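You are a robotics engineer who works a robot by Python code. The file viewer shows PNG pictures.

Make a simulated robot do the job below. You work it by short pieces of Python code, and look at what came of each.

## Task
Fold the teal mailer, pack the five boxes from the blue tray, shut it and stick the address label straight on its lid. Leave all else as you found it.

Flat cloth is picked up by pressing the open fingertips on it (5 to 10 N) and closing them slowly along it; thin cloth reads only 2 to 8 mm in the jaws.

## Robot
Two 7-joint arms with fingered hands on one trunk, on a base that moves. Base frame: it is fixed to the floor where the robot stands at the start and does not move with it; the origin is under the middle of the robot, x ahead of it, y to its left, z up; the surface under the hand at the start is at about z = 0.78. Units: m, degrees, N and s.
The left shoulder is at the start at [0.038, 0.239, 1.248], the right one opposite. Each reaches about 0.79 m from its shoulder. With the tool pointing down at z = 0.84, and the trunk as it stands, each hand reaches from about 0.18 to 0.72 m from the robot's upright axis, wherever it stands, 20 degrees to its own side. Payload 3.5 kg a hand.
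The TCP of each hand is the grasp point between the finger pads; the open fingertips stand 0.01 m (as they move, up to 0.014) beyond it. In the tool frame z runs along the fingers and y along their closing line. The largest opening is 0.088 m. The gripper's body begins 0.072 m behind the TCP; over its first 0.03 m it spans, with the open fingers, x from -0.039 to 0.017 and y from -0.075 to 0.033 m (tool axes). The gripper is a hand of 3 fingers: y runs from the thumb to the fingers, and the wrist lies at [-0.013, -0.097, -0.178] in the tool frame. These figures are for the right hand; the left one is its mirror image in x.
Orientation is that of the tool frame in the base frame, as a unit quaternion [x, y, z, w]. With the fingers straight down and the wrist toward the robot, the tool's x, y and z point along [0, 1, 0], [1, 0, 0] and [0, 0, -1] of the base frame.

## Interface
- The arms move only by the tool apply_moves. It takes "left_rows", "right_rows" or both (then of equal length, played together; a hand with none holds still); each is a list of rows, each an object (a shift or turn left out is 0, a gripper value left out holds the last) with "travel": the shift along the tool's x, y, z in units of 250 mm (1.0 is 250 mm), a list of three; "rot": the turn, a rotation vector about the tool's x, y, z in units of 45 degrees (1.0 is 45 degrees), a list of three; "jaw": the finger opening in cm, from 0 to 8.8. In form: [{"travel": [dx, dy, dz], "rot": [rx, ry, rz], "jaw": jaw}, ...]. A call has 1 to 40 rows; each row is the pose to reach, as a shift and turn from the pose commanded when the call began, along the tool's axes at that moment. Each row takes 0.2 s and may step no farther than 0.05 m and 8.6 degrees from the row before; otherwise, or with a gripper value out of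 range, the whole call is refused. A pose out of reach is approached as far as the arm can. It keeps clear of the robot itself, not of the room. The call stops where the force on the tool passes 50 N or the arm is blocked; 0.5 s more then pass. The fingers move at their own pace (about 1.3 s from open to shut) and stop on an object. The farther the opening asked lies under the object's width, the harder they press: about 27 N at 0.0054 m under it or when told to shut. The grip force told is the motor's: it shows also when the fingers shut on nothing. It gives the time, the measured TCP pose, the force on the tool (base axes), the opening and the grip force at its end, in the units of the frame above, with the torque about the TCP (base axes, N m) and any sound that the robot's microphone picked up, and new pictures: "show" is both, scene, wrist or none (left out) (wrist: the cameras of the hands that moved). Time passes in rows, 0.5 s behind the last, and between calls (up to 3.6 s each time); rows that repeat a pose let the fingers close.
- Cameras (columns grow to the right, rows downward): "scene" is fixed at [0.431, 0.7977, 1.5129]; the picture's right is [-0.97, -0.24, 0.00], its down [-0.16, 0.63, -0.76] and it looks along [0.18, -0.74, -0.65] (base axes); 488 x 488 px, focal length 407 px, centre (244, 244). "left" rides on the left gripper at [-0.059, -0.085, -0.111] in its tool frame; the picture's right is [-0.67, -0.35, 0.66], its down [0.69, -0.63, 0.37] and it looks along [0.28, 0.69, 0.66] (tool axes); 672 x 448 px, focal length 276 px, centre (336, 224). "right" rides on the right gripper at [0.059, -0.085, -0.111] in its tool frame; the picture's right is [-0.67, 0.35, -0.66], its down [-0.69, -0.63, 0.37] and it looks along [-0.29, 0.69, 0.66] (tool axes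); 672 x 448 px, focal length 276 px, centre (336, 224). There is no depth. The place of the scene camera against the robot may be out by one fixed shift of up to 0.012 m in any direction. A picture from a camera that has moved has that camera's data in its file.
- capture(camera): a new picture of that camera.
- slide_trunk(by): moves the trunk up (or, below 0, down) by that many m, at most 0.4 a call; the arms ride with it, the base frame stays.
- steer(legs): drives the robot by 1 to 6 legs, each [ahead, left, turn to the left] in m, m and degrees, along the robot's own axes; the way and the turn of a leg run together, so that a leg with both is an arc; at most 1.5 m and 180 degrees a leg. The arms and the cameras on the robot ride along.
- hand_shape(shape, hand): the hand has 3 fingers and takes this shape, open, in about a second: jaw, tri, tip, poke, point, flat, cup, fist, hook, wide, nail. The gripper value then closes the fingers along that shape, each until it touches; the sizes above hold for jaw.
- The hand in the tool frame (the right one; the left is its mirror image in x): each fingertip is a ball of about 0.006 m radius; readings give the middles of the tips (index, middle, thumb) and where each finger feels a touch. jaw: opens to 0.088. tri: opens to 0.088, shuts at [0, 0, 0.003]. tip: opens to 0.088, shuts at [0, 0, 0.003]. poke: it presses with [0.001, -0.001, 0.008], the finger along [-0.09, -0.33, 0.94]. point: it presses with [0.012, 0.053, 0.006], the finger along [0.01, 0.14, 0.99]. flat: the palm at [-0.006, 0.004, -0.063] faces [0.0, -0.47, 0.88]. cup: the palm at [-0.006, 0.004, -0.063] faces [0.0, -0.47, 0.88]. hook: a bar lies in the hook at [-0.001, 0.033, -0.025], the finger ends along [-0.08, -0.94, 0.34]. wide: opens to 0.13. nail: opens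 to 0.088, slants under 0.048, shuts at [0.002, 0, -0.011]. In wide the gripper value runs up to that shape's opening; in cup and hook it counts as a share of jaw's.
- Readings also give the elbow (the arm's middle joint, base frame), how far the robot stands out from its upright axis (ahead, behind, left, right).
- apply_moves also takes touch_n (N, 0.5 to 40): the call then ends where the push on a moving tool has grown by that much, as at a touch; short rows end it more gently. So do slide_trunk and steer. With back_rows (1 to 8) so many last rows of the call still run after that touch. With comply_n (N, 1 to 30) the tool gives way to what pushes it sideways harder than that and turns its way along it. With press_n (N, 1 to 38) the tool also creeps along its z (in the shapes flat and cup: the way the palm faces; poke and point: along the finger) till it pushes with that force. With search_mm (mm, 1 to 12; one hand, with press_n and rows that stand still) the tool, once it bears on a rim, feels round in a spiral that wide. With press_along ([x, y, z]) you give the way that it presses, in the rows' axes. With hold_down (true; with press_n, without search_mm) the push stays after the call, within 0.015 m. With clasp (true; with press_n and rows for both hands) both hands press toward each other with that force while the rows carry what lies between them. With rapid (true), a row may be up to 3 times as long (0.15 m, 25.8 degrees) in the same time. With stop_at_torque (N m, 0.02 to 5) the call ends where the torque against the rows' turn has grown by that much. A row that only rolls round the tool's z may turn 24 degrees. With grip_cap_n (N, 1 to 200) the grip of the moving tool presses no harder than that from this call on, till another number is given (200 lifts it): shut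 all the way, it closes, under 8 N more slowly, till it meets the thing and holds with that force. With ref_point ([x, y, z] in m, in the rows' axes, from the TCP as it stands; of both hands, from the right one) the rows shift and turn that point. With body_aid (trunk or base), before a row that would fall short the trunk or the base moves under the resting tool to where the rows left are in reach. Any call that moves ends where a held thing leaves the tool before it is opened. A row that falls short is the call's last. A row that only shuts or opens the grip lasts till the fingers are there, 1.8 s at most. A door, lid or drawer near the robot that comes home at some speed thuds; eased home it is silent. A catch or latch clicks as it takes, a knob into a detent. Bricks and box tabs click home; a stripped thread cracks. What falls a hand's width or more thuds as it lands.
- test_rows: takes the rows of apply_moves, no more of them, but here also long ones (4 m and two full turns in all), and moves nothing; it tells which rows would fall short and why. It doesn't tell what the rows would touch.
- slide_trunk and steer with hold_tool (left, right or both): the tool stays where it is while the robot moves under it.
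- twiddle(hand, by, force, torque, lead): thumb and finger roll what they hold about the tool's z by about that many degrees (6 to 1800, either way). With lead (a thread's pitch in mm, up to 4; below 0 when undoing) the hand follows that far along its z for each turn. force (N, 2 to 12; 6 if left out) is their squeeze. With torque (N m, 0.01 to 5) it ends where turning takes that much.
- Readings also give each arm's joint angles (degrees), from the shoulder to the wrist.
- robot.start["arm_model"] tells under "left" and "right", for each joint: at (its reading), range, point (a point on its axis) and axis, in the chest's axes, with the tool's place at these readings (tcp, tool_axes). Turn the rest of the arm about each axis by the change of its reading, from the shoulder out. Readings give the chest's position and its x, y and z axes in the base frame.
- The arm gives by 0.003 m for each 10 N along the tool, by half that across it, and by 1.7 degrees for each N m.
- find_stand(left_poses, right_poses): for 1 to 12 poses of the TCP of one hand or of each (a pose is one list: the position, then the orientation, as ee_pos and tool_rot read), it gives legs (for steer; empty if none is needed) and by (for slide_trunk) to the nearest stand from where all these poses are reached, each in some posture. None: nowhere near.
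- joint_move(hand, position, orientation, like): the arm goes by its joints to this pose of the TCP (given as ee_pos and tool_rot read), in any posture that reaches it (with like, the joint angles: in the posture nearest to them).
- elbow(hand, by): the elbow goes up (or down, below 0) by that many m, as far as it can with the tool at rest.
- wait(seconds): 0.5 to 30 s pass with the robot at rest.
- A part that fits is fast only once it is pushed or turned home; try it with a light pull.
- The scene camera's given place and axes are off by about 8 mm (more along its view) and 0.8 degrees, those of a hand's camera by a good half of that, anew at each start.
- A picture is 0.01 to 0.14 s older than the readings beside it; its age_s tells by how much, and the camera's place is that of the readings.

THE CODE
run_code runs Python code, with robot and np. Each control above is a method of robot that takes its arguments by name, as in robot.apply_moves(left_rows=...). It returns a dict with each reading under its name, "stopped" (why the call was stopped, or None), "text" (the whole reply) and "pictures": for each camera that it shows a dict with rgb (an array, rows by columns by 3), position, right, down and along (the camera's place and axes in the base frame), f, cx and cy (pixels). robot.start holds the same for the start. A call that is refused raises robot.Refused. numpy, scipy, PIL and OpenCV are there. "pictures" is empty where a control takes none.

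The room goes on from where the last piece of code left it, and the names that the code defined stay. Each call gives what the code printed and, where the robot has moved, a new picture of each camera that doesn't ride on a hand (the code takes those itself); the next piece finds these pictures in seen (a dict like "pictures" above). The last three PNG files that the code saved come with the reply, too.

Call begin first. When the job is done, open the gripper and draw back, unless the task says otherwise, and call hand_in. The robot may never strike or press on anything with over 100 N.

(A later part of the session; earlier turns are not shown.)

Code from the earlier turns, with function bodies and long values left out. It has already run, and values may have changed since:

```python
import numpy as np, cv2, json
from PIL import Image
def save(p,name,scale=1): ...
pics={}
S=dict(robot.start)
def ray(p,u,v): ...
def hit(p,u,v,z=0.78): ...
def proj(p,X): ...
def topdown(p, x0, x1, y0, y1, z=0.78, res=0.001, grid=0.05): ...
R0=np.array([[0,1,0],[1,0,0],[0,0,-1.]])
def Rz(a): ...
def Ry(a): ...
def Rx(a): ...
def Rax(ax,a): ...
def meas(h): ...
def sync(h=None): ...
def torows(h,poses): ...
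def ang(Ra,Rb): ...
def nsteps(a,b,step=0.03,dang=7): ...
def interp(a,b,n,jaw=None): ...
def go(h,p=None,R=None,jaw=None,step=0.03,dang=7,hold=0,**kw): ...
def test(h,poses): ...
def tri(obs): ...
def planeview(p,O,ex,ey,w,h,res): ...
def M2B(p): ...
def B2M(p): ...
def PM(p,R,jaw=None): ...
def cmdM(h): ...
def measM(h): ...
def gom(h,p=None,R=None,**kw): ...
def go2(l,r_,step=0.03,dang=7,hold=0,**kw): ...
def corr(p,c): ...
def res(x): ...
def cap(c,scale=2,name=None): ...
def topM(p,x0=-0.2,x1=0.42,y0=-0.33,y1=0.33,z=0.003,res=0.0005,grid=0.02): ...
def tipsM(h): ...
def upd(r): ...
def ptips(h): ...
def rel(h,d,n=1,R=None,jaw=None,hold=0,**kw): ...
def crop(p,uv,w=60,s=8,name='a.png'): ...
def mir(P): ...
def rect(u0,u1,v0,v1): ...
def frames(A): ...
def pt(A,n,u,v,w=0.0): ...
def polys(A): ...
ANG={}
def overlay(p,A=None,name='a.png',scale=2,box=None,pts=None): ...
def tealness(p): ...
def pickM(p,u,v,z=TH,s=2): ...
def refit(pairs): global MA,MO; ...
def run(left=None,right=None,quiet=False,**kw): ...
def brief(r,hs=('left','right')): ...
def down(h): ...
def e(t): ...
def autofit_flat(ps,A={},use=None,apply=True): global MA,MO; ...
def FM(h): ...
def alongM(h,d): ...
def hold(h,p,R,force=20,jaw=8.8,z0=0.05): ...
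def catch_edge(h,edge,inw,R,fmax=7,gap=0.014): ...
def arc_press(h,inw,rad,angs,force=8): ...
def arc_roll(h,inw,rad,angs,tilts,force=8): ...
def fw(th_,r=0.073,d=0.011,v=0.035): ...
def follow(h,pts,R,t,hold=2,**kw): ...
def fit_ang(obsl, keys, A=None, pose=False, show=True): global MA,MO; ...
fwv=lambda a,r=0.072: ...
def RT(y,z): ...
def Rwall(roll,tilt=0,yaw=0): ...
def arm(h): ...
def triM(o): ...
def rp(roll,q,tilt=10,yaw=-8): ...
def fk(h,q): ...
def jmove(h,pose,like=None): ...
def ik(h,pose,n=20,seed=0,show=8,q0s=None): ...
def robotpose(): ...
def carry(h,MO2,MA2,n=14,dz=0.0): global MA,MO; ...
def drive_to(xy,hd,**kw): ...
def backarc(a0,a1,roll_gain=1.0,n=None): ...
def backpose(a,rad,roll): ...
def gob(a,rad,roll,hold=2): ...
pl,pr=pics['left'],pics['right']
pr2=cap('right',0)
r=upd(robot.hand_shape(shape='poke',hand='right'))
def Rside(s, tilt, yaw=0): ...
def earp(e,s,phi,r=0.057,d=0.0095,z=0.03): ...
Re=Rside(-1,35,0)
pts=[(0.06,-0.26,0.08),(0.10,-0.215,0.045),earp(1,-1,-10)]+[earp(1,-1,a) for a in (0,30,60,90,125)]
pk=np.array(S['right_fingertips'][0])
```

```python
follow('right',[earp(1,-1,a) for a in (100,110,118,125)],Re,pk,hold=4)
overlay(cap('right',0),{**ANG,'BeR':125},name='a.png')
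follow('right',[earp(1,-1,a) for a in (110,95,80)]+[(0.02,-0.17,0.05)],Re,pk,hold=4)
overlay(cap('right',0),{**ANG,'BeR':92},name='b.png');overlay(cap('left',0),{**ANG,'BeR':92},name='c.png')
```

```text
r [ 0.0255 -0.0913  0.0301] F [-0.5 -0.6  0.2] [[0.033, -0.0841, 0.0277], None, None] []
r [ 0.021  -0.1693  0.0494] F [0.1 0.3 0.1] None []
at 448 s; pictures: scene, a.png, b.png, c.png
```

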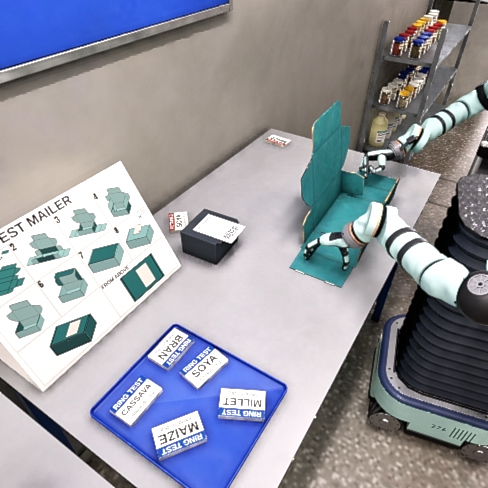

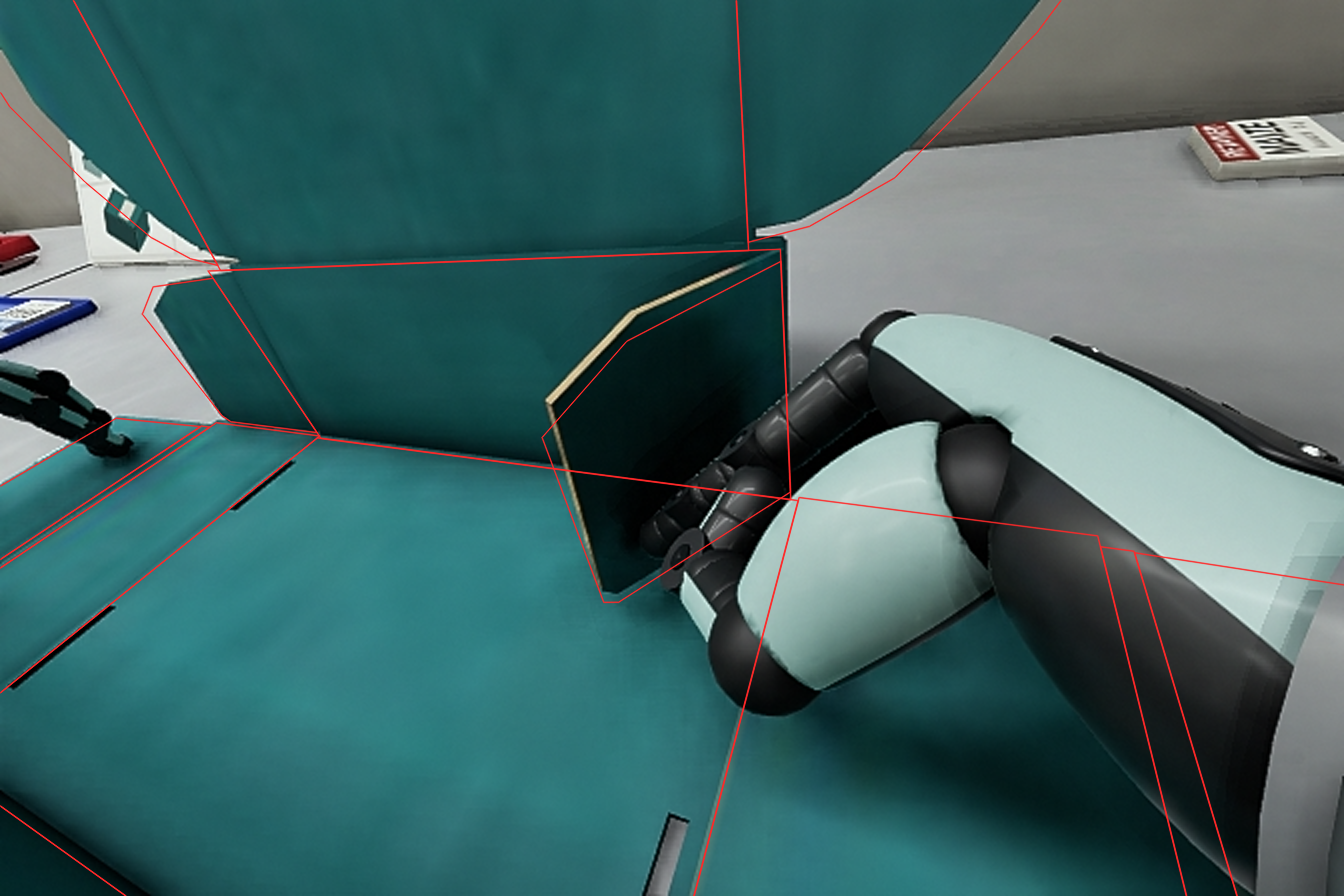

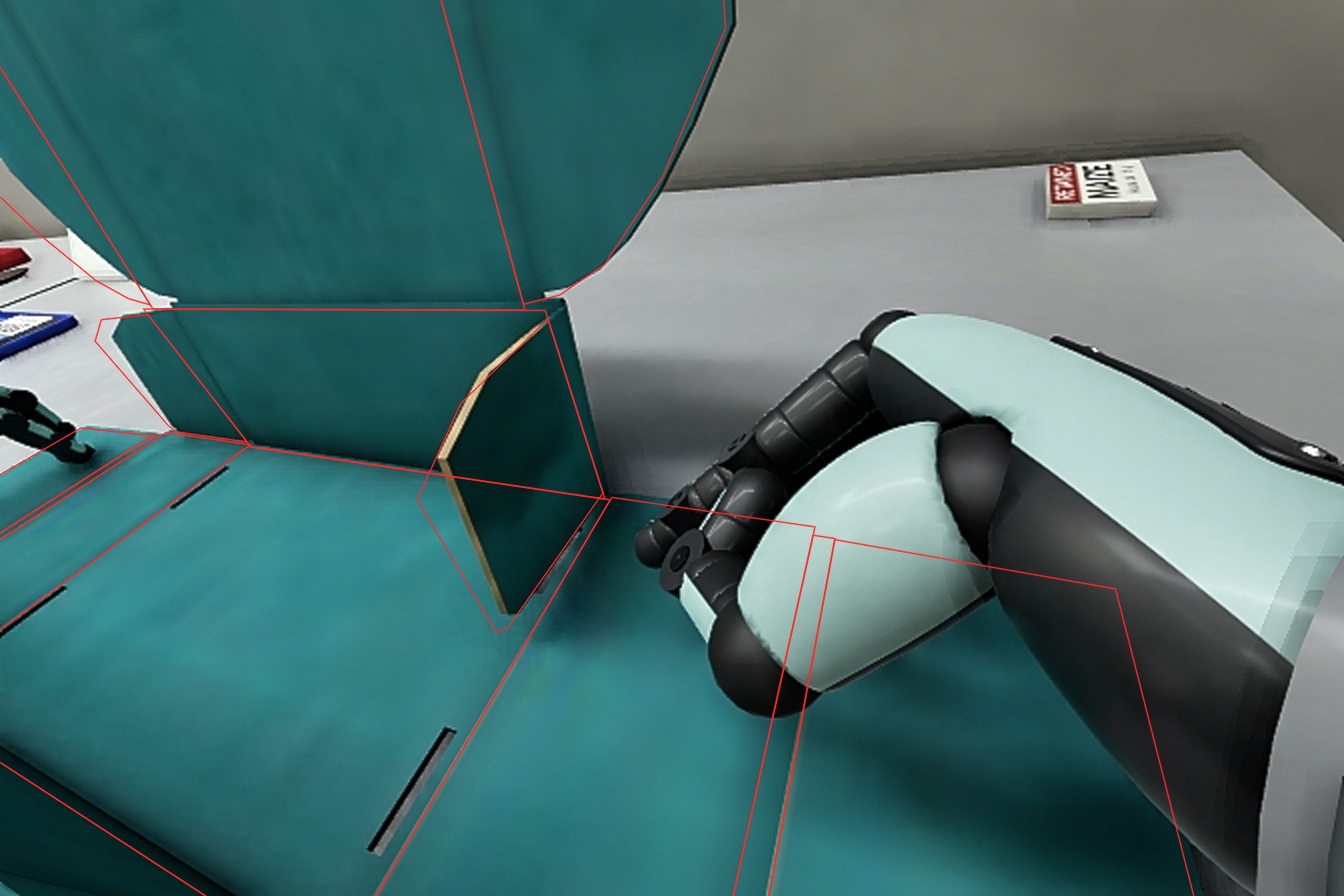

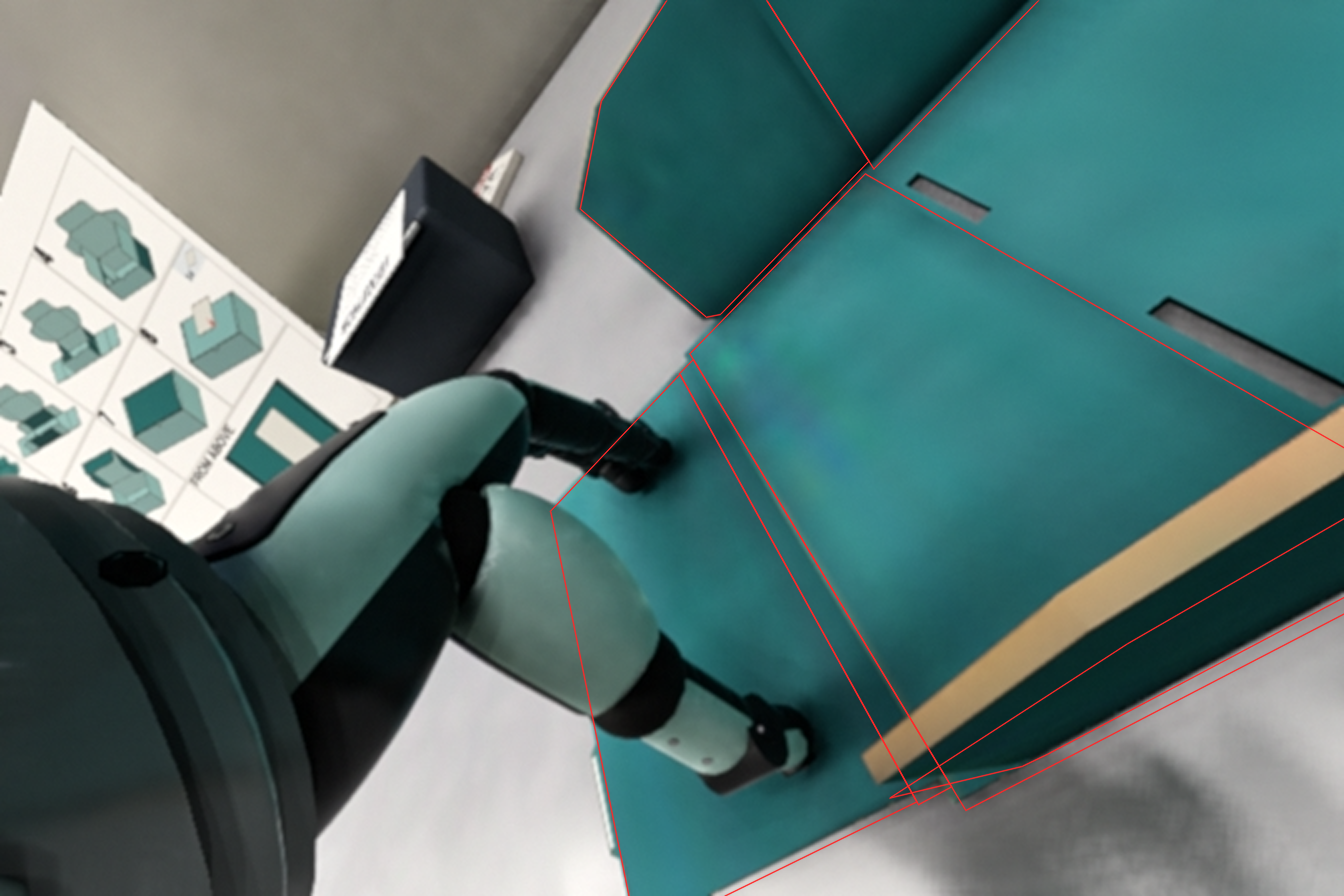

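```python
p1=pics['right']
fit_ang([(p1,'B',.160,-.115,0,563,300),(p1,'BeL',.141,.186,0,112,335),(p1,'BeR',.141,-.186,0,438,460),(p1,'B',.160,.110,0,175,303)],['B','BeR'],{**ANG,'BeR':92})
r=upd(robot.wait(seconds=20))
p2=cap('right',0)
a=np.concatenate([p1['rgb'][100:330,30:330],p2['rgb'][100:330,30:330]],1)
Image.fromarray(a).resize((1500,575),Image.BICUBIC).save('a.png')
d=np.stack([p1['rgb'].mean(-1),p2['rgb'].mean(-1),p2['rgb'].mean(-1)],-1).astype(np.uint8)
Image.fromarray(d).resize((1344,896),Image.BICUBIC).save('b.png')
```

```text
{'B': np.float64(80.7), 'BeR': np.float64(88.5)} [] res [-1.1, -0.4, -0.6, 0.2, 0.2, -1.4, -2.0, -0.8]
at 470 s; pictures: scene, a.png, b.png
```

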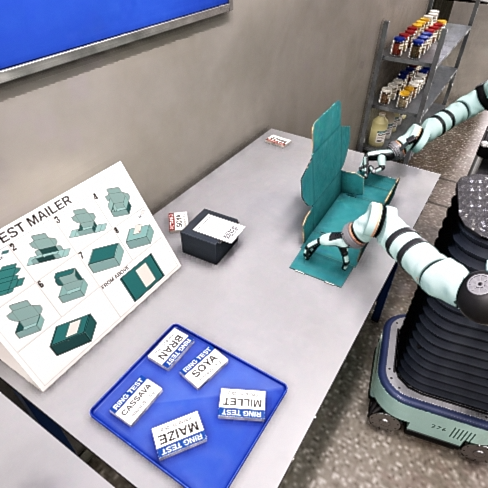

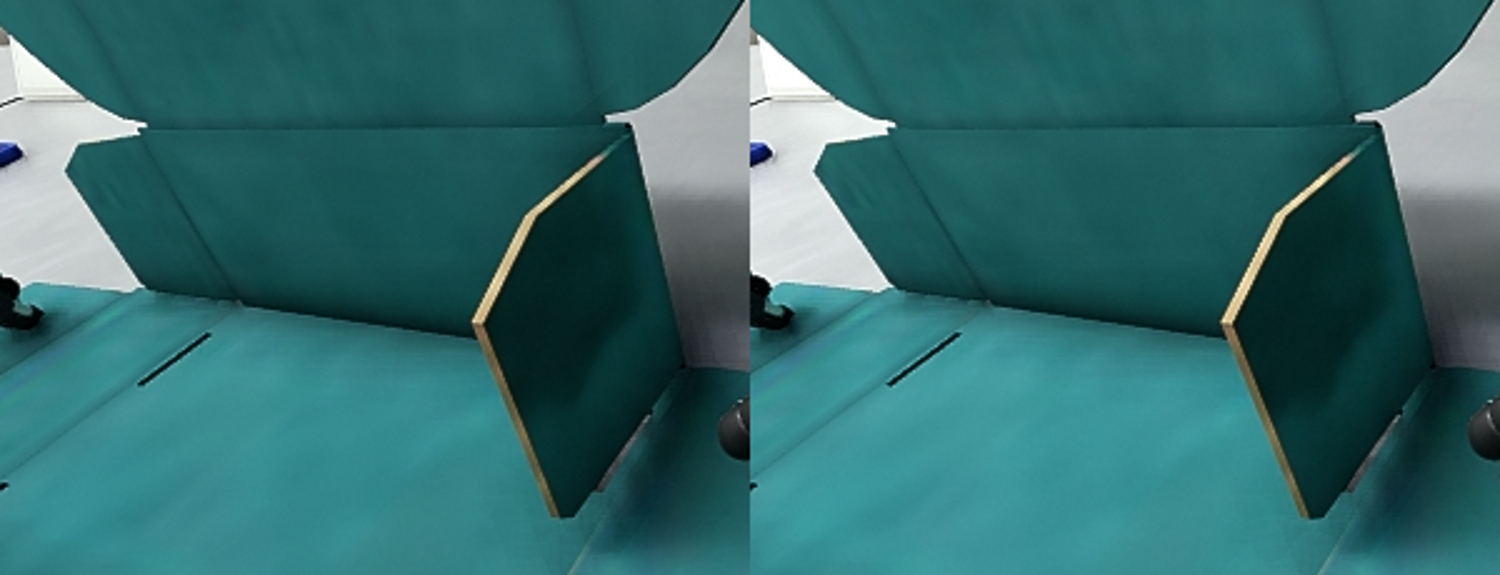

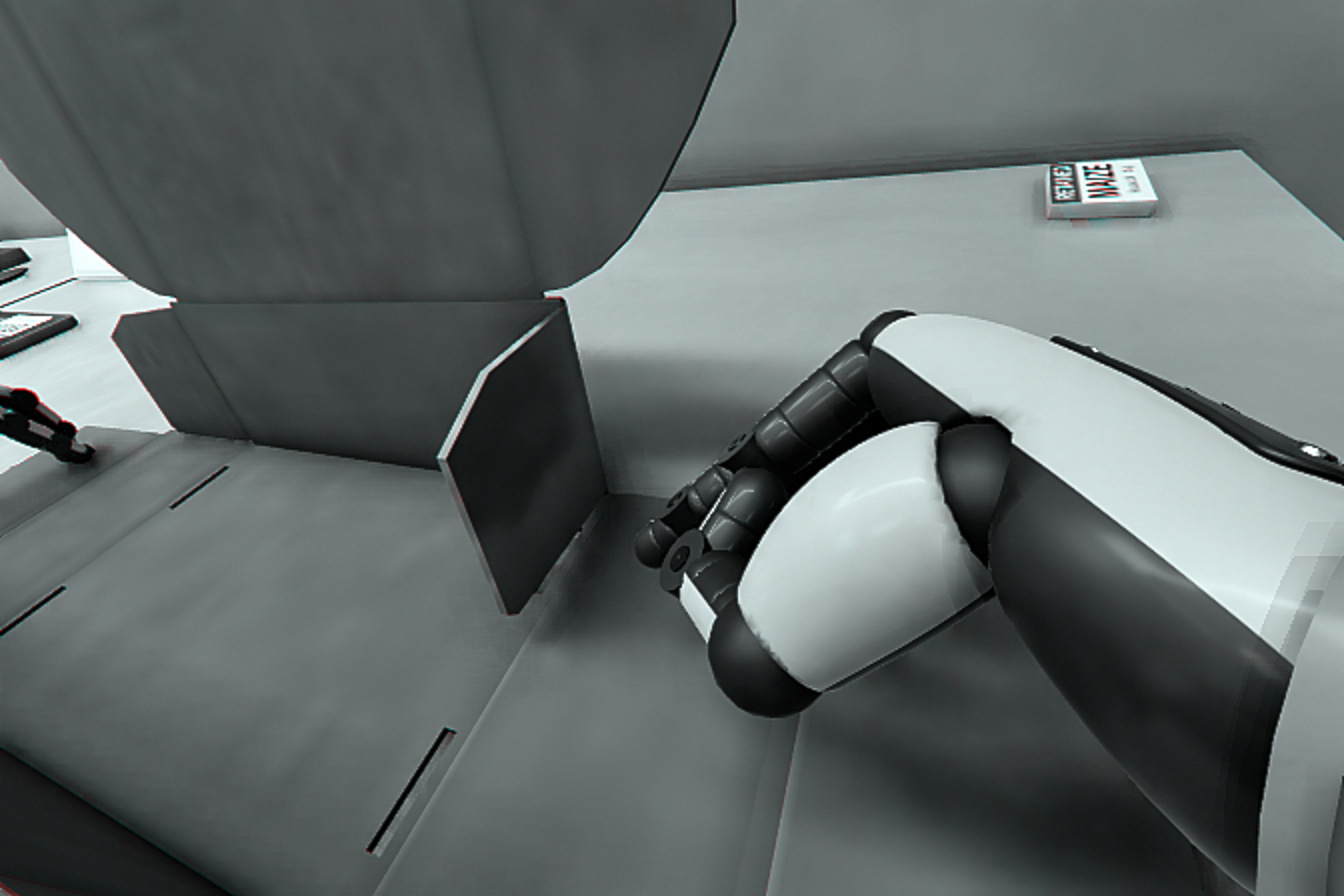

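```python
Re2=Rside(-1,35,-20)
pts=[(-0.02,-0.235,0.06),(-0.10,-0.22,0.04),earp(-1,-1,-10,0.06)]
test('right',[PM(np.array(q)-Re2@pk,Re2) for q in pts+[earp(-1,-1,a,0.06) for a in (0,30,60,90,125)]])
follow('right',pts[:2],Re2,pk,step=0.025); arm('right')
follow('right',pts[2:],Re2,pk,step=0.012)
follow('right',[earp(-1,-1,a,0.06,z=0.028) for a in range(0,41,10)],Re2,pk)
follow('right',[earp(-1,-1,a,0.058,z=0.028) for a in range(50,91,10)],Re2,pk)
overlay(cap('right',0),{**ANG,'FeR':90},name='b.png')
```

```text
every row is in reach
right fingertips at the last pose, as now bent (base frame): [[0.285, -0.321, 0.81], [0.259, -0.351, 0.827], [0.267, -0.341, 0.834]]
r [-0.0986 -0.2203  0.0429] F [ 0.1  0.2 -0. ] None []
right joints [-28.5, 48.1, -24.0, 134.5, -17.4, -29.9, 129.0] elbow [-0.436 -0.532  0.213] wrist [-0.243 -0.334  0.133]
r [-0.0974 -0.1718  0.0292] F [-0.3 -0.   0.2] None []
r [-0.0466 -0.1677  0.0268] F [-1.4 -0.5 -0.2] [[-0.0397, -0.1622, 0.0234], None, None] []
r [-0.0209 -0.1255  0.0261] F [-0.1 -0.7  0. ] [[-0.0158, -0.1206, 0.0232], None, None] []
at 481 s; pictures: scene, b.png
```

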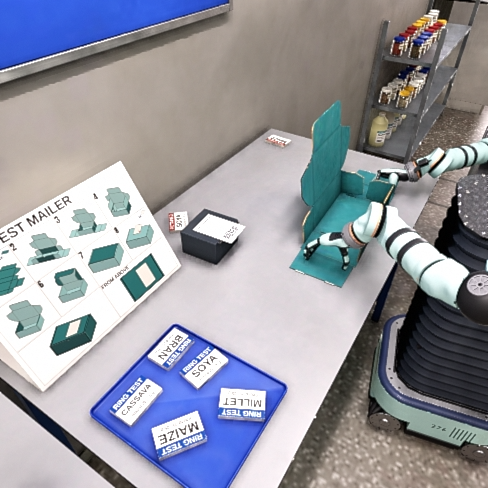

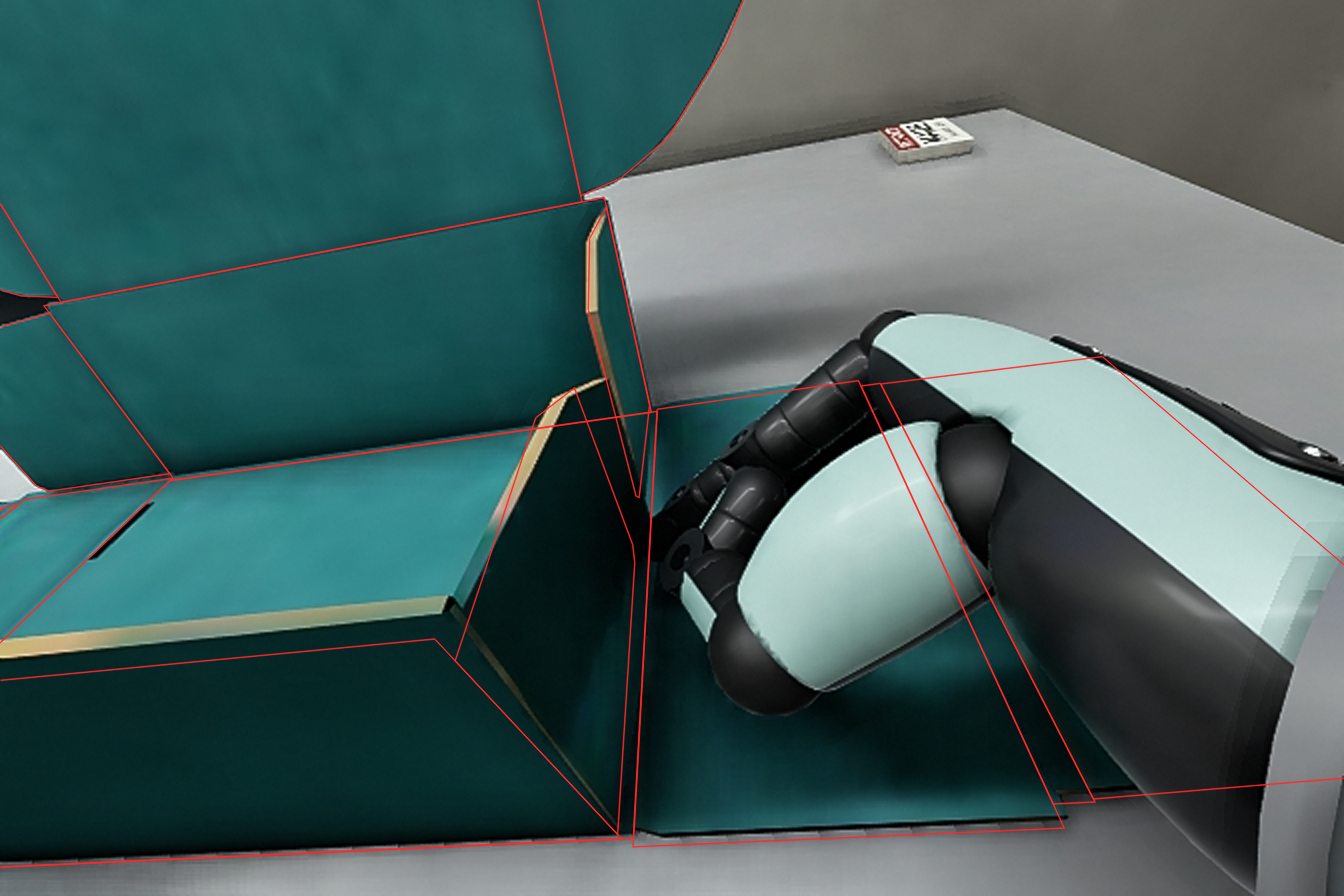

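```python
follow('right',[earp(-1,-1,a,0.058,z=z) for a,z in ((100,0.026),(110,0.024),(119,0.022),(127,0.020))],Re2,pk,hold=4)
overlay(cap('right',0),{**ANG,'FeR':127},name='a.png')
follow('right',[earp(-1,-1,a,0.058,z=z) for a,z in ((112,0.019),(97,0.017),(82,0.017))]+[(-0.02,-0.19,0.06)],Re2,pk,hold=4)
overlay(cap('right',0),{**ANG,'FeR':92},name='b.png')
```

```text
r [-0.0283 -0.0896  0.0188] F [-0.  -5.6  0.3] [None, None, [-0.079, -0.1073, 0.0429]] []
r [-0.0215 -0.1897  0.0591] F [0.1 0.1 0.3] None []
at 492 s; pictures: scene, a.png, b.png
```

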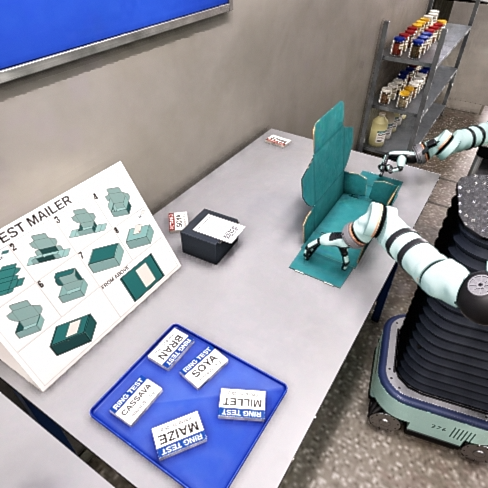

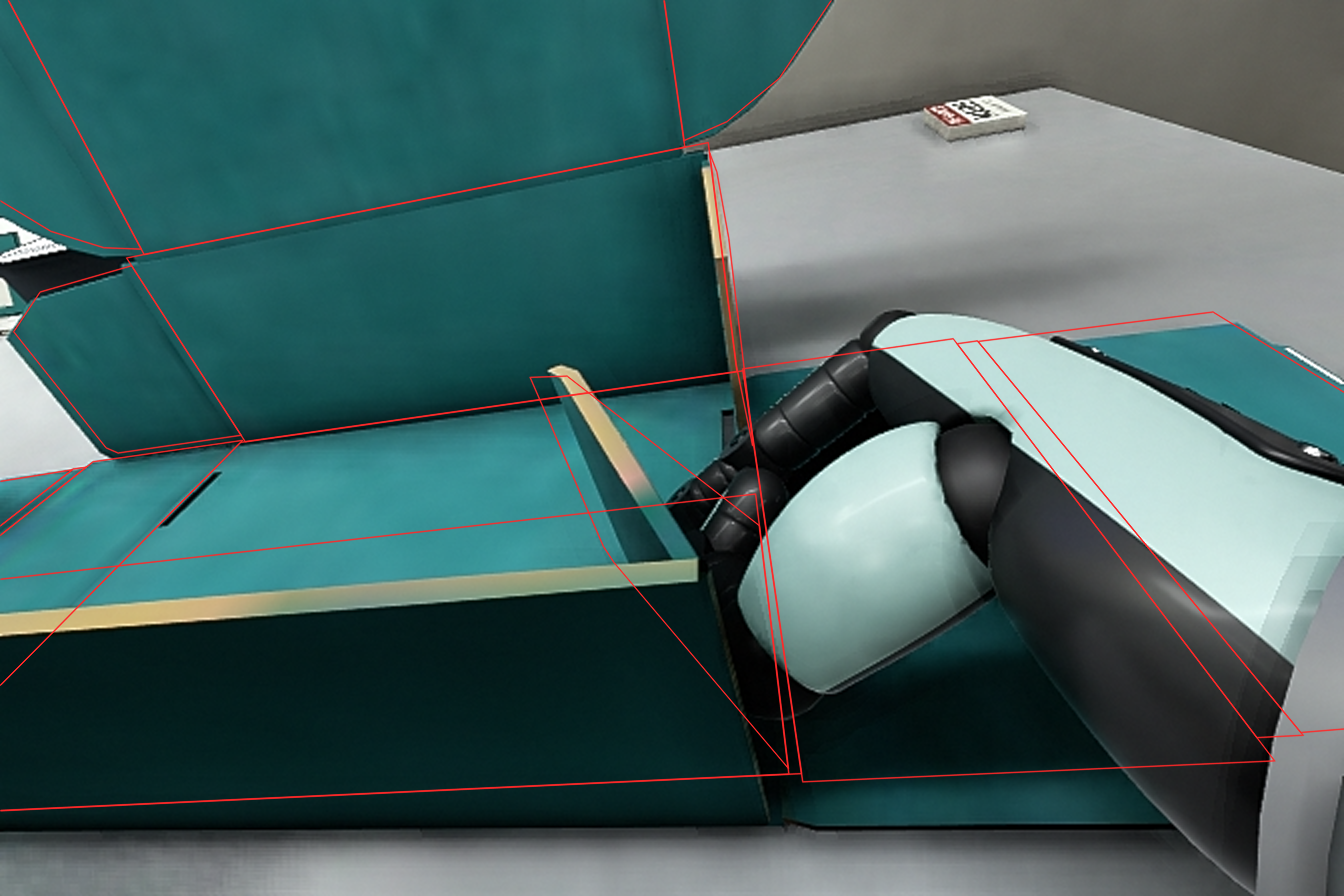

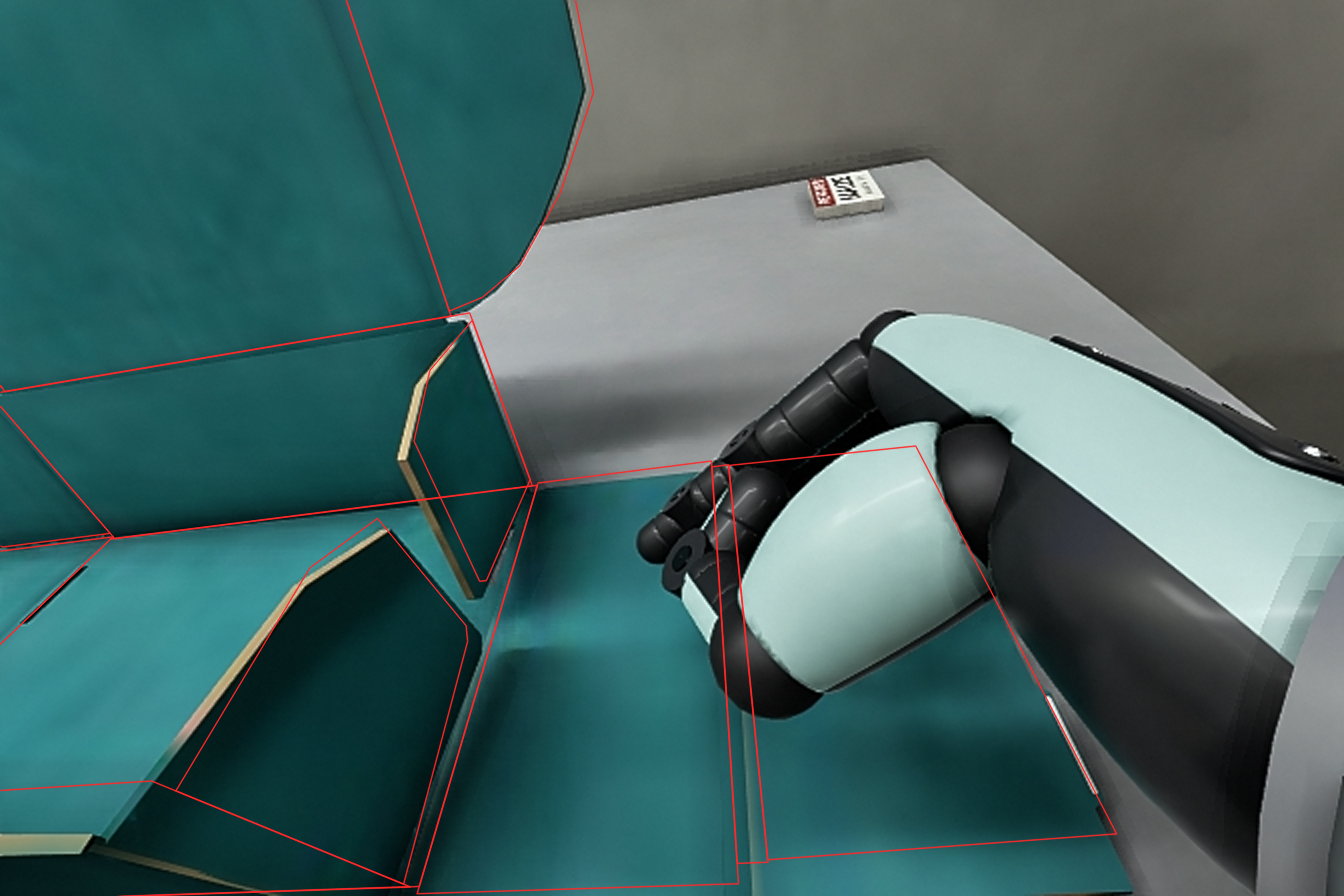

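```python
ANG['FeR']=88
r=gom('right',(-0.03,-0.20,0.15),Rz(55)@Ry(-5)@R0,hold=2); arm('right')
pr2=cap('right',0); overlay(pr2,name='b.png'); pl=cap('left',0); overlay(pl,name='a.png')
```

```text
t=496.8 | R pM=[-0.029, -0.2013, 0.1483] FM=[0.4, -0.3, -0.2] w=0.0001 g=0.1 left_still pressing with: 24
right joints [56.4, 89.3, -68.3, 140.7, 61.3, -41.7, 49.2] elbow [-0.167 -0.556  0.409] wrist [-0.082 -0.3    0.317]
at 498 s; pictures: scene, b.png, a.png
```

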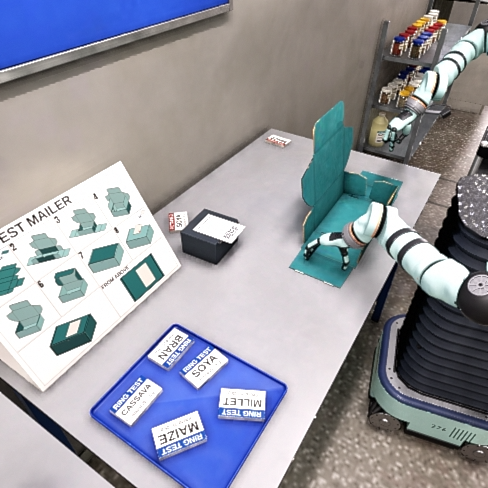

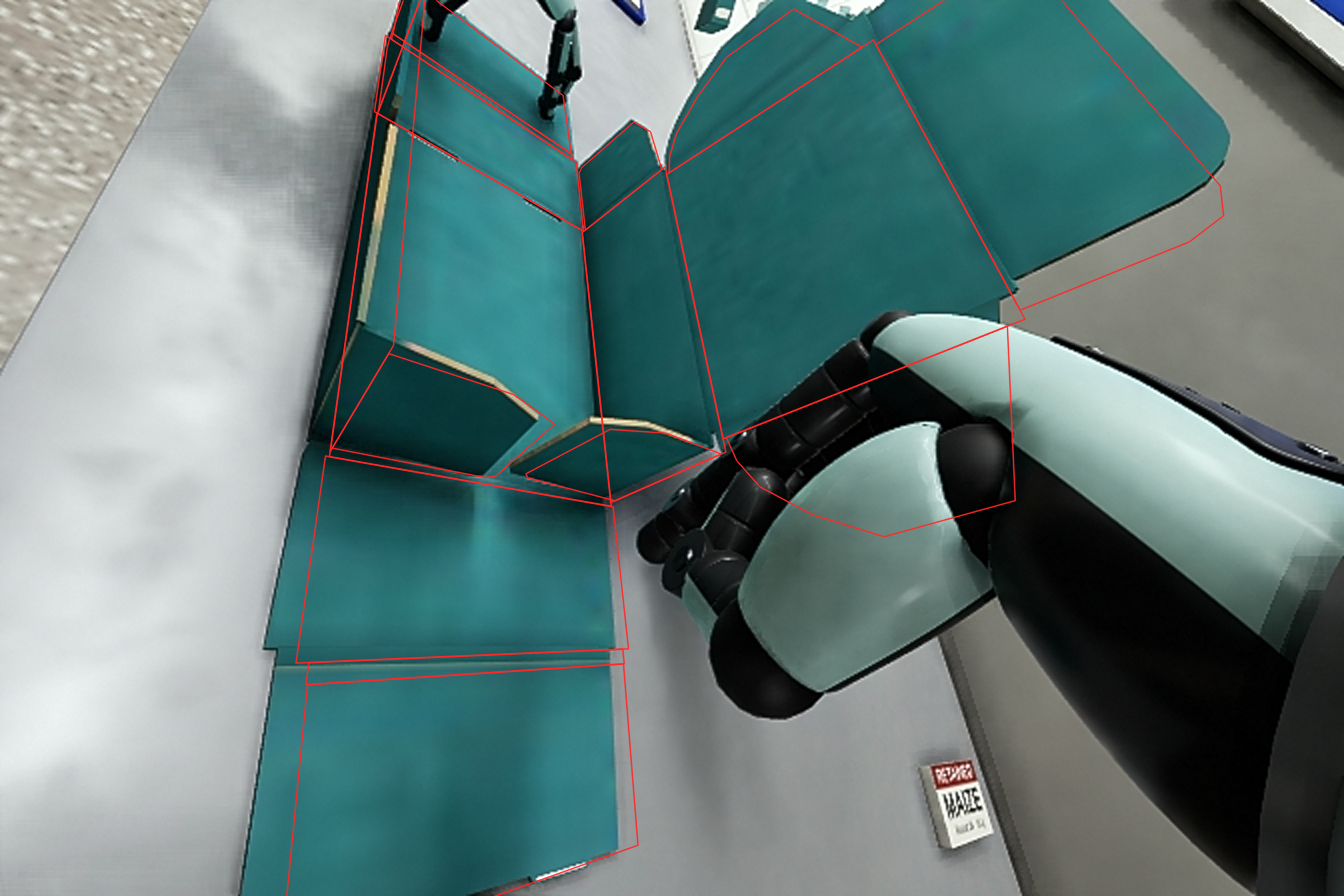

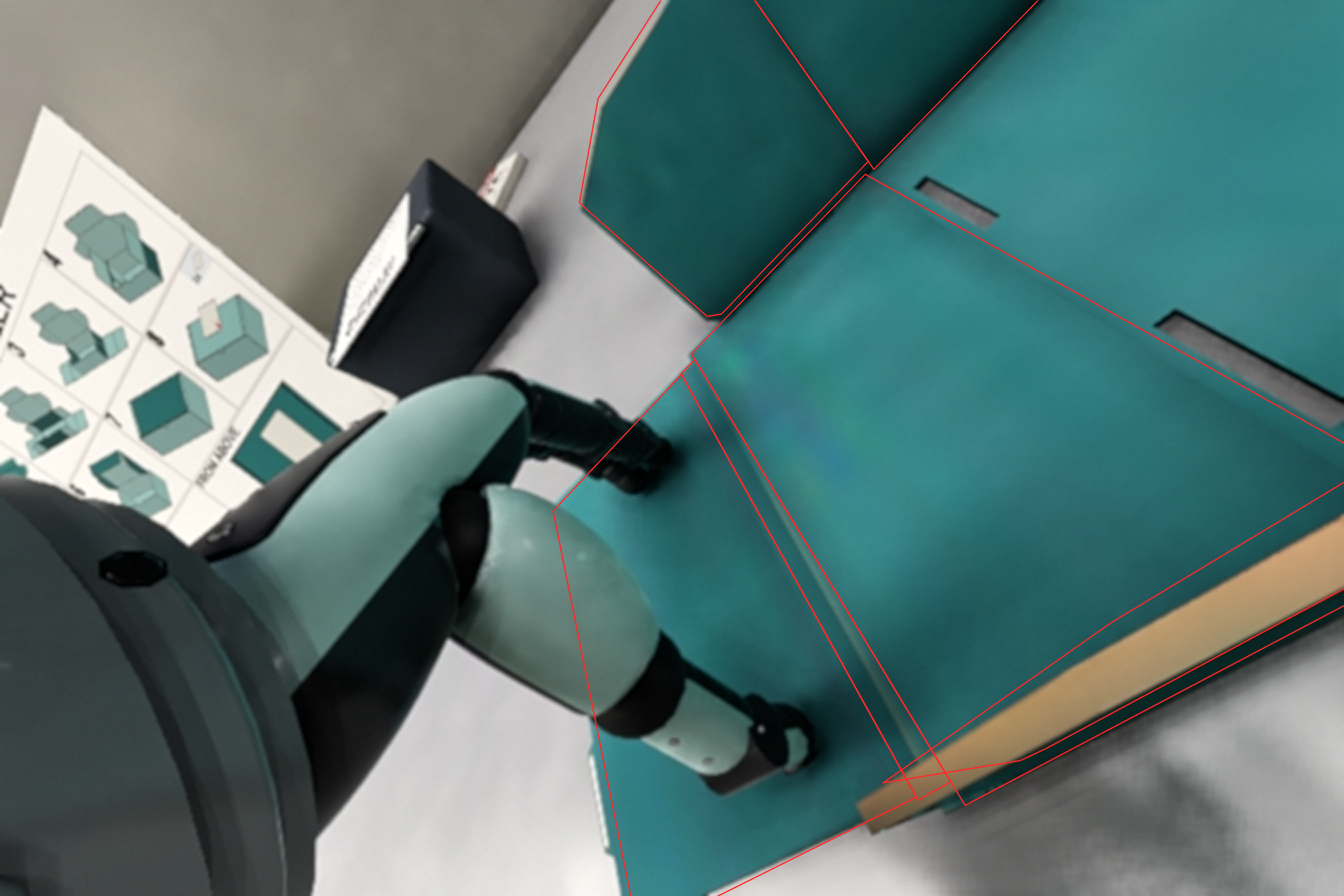

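```python
fit_ang([(pr2,'IR',.0705,-.288,0,617,850),(pr2,'SR',-.0775,-.2005,0,266,648),(pr2,'SR',.0775,-.2005,0,613,647),(pr2,'base',-.0405,.1115,0,434,145),(pr2,'base',.0405,.1115,0,541,209),
 (pr2,'F',-.160,-.115,0,365,322),(pr2,'FeR',-.141,-.186,0,540,414),(pr2,'FeR',-.153,-.161,0,499,379),(pr2,'BeR',.141,-.186,0,590,417),(pr2,'lid',.308,-.107,0,1016,289),(pr2,'BeL',.141,.186,0,632,121),(pr2,'B',.160,-.115,0,712,447),
 (pl,'base',.0405,.1115,0,957,202),(pl,'SL',.0775,.2005,0,692,357),(pl,'FeL',-.141,.186,0,857,806),(pl,'BeL',.141,.186,0,586,207)],['F','B','lid','FeR','BeR'],pose=True)
overlay(pr2,name='b.png')
```

```text
{'F': np.float64(86.8), 'B': np.float64(82.5), 'lid': np.float64(-0.6), 'FeR': np.float64(88.8), 'BeR': np.float64(90.7)} [-4.9  2.1 -1.4] res [0.4, 0.6, -0.5, 2.2, 0.6, 1.0, -1.2, 1.2, -0.1, 1.1, 1.7, 2.6, -0.8, -0.7, -2.2, 0.9, -0.7, 0.0, -0.1, 0.0, -0.2, -0.5, 0.7, 0.3, -0.4, 0.4, -0.4, -1.4, -1.3, 1.2, -3.0, -1.1]
at 498 s; pictures: b.png
```

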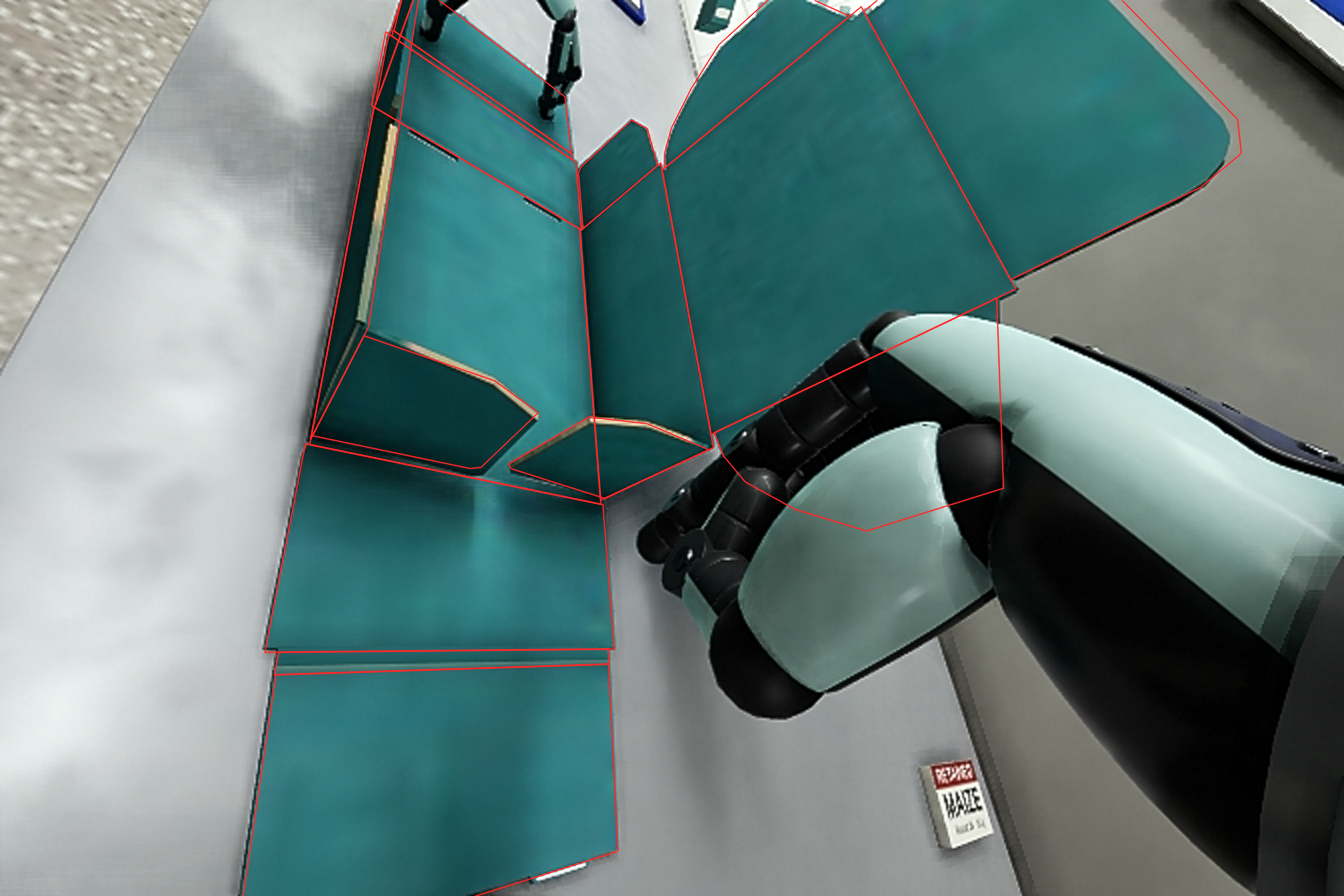

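```python
r=upd(robot.hand_shape(shape='jaw',hand='right'))
r=gom('right',(-0.01,-0.24,0.10),R0,jaw=8.8); arm('right')
hold('right',(0.0,-0.235),R0,force=24)
r=rel('left',(0,0,0.02),n=2,quiet=True); r=rel('left',(0,0.02,0.07),n=3,hold=1)
r=upd(robot.hand_shape(shape='poke',hand='left')); brief(r)
pkl=pk*np.array([-1,1,1])
Rl1=Rside(1,35,0); Rl2=Rside(1,35,20); Rl3=Rside(1,35,5)
pts=[(0.04,0.27,0.09),(0.10,0.215,0.045),earp(1,1,-10,0.063)]
test('left',[PM(np.array(q)-Rl1@pkl,Rl1) for q in pts+[earp(1,1,a) for a in (0,60,125)]]+[PM(np.array(q)-Rl2@pkl,Rl2) for q in [(-0.02,0.235,0.06),(-0.10,0.22,0.04),earp(-1,1,0,0.06),earp(-1,1,120,0.06)]])
sc=cap('scene',0); print('stand corner',pickM(pl,537,283,0),pickM(pl,428,158,0.08))
```

```text
t=503.6 | R pM=[-0.0103, -0.2398, 0.0998] FM=[-0.1, -0.3, 0.5] w=0.0874 g=0.0 left_still pressing with: 24
right joints [25.9, 61.1, -39.8, 142.0, 60.0, -114.8, 116.3] elbow [-0.169 -0.53   0.248] wrist [-0.108 -0.252  0.278]
t=507.8 STOP: stopped in row 6 (right hand): the force on the tool changed by as much as was asked; the commanded pose now lies on the row's line, as far along as t | R pM=[-0.0003, -0.2355, 0.0121] FM=[0.4, 0.1, 0.2] w=0.0874 g=0.1 left_still pressing with: 24
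t=510.0 | R pM=[-0.0017, -0.2342, 0.0102] FM=[-3.5, -1.2, 20.2] w=0.0820 g=0.1 left_still pressing with: 24 ## right_still pressing with: 24
right tips [[0.0474, -0.2279, 0.0101], [0.0489, -0.2438, 0.008], [-0.0517, -0.2339, 0.0075]] touch [None, [0.0514, -0.2425, 0.0022], [-0.0522, -0.2326, 0.0024]]
  !! off target left [ 0.001   0.0017 -0.013 ] 2.4
t=513.0 | L pM=[-0.0088, 0.2505, 0.0866] FM=[0.1, 0.6, -0.3] w=0.0865 g=0.0 right_still pressing with: 24
t=514.7 | L pM=[-0.0089, 0.2505, 0.0863] FM=[0.8, -0.4, -0.4] w=0.0000 g=0.1 | R pM=[0.0007, -0.2353, 0.0101] FM=[-5.9, -5.6, 24.2] w=0.0777 g=0.1 right_still pressing with: 24
every row is in reach
left fingertips at the last pose, as now bent (base frame): [[0.341, -0.145, 0.81], [0.336, -0.106, 0.827], [0.338, -0.119, 0.836]]
stand corner [0.25071695 0.26917176 0.        ] [0.30070782 0.25963133 0.08      ]
at 515 s; pictures: scene
```

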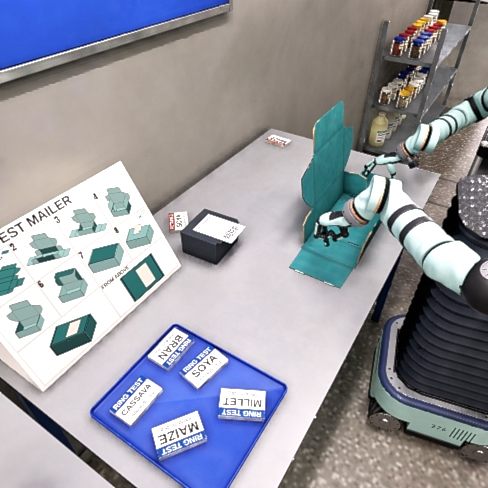

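```python
follow('left',pts[:2],Rl1,pkl,step=0.025); arm('left'); print(S['left_fingertips'])
follow('left',[earp(1,1,-13,0.064)],Rl1,pkl,step=0.012)
overlay(cap('left',0),name='a.png')
follow('left',[earp(1,1,a,r_,z=0.028) for a,r_ in ((0,0.063),(10,0.062),(20,0.06),(30,0.059),(40,0.058))],Rl1,pkl)
follow('left',[earp(1,1,a,0.058,z=0.027) for a in range(50,91,10)],Rl1,pkl)
follow('left',[earp(1,1,a,0.058,z=z) for a,z in ((100,0.026),(110,0.024),(119,0.022),(126,0.020))],Rl1,pkl,hold=4)
follow('left',[earp(1,1,a,0.058,z=z) for a,z in ((112,0.019),(97,0.017),(82,0.017))]+[(0.02,0.18,0.05)],Rl1,pkl,hold=4)
overlay(cap('left',0),{**ANG,'BeL':90},name='b.png')
```

```text
l [0.0993 0.2139 0.0464] F [ 0.7  0.2 -0.4] None []
left joints [37.5, 40.8, -29.6, 64.2, 125.6, -54.3, 5.5] elbow [-0.276  0.357  0.202] wrist [0.003 0.37  0.138]
[[-0.0023, 0.0002, 0.0018], [0.0079, -0.0035, -0.0385], [-0.0053, -0.0017, -0.0344]]
l [0.1012 0.1752 0.0312] F [-0.2 -0.2 -0.2] None []
l [0.0479 0.165  0.0275] F [1.1 0.3 0. ] [[0.0416, 0.1622, 0.028], None, None] []
l [0.0189 0.125  0.0263] F [0.6 0.6 0.2] [[0.0223, 0.1196, 0.024], None, None] []
l [0.0258 0.0904 0.0193] F [-0.5  0.7  0.2] [[0.0291, 0.0835, 0.0167], None, None] []
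l [0.0211 0.1797 0.0482] F [0.1 0.1 0.1] None []
at 536 s; pictures: scene, a.png, b.png
```

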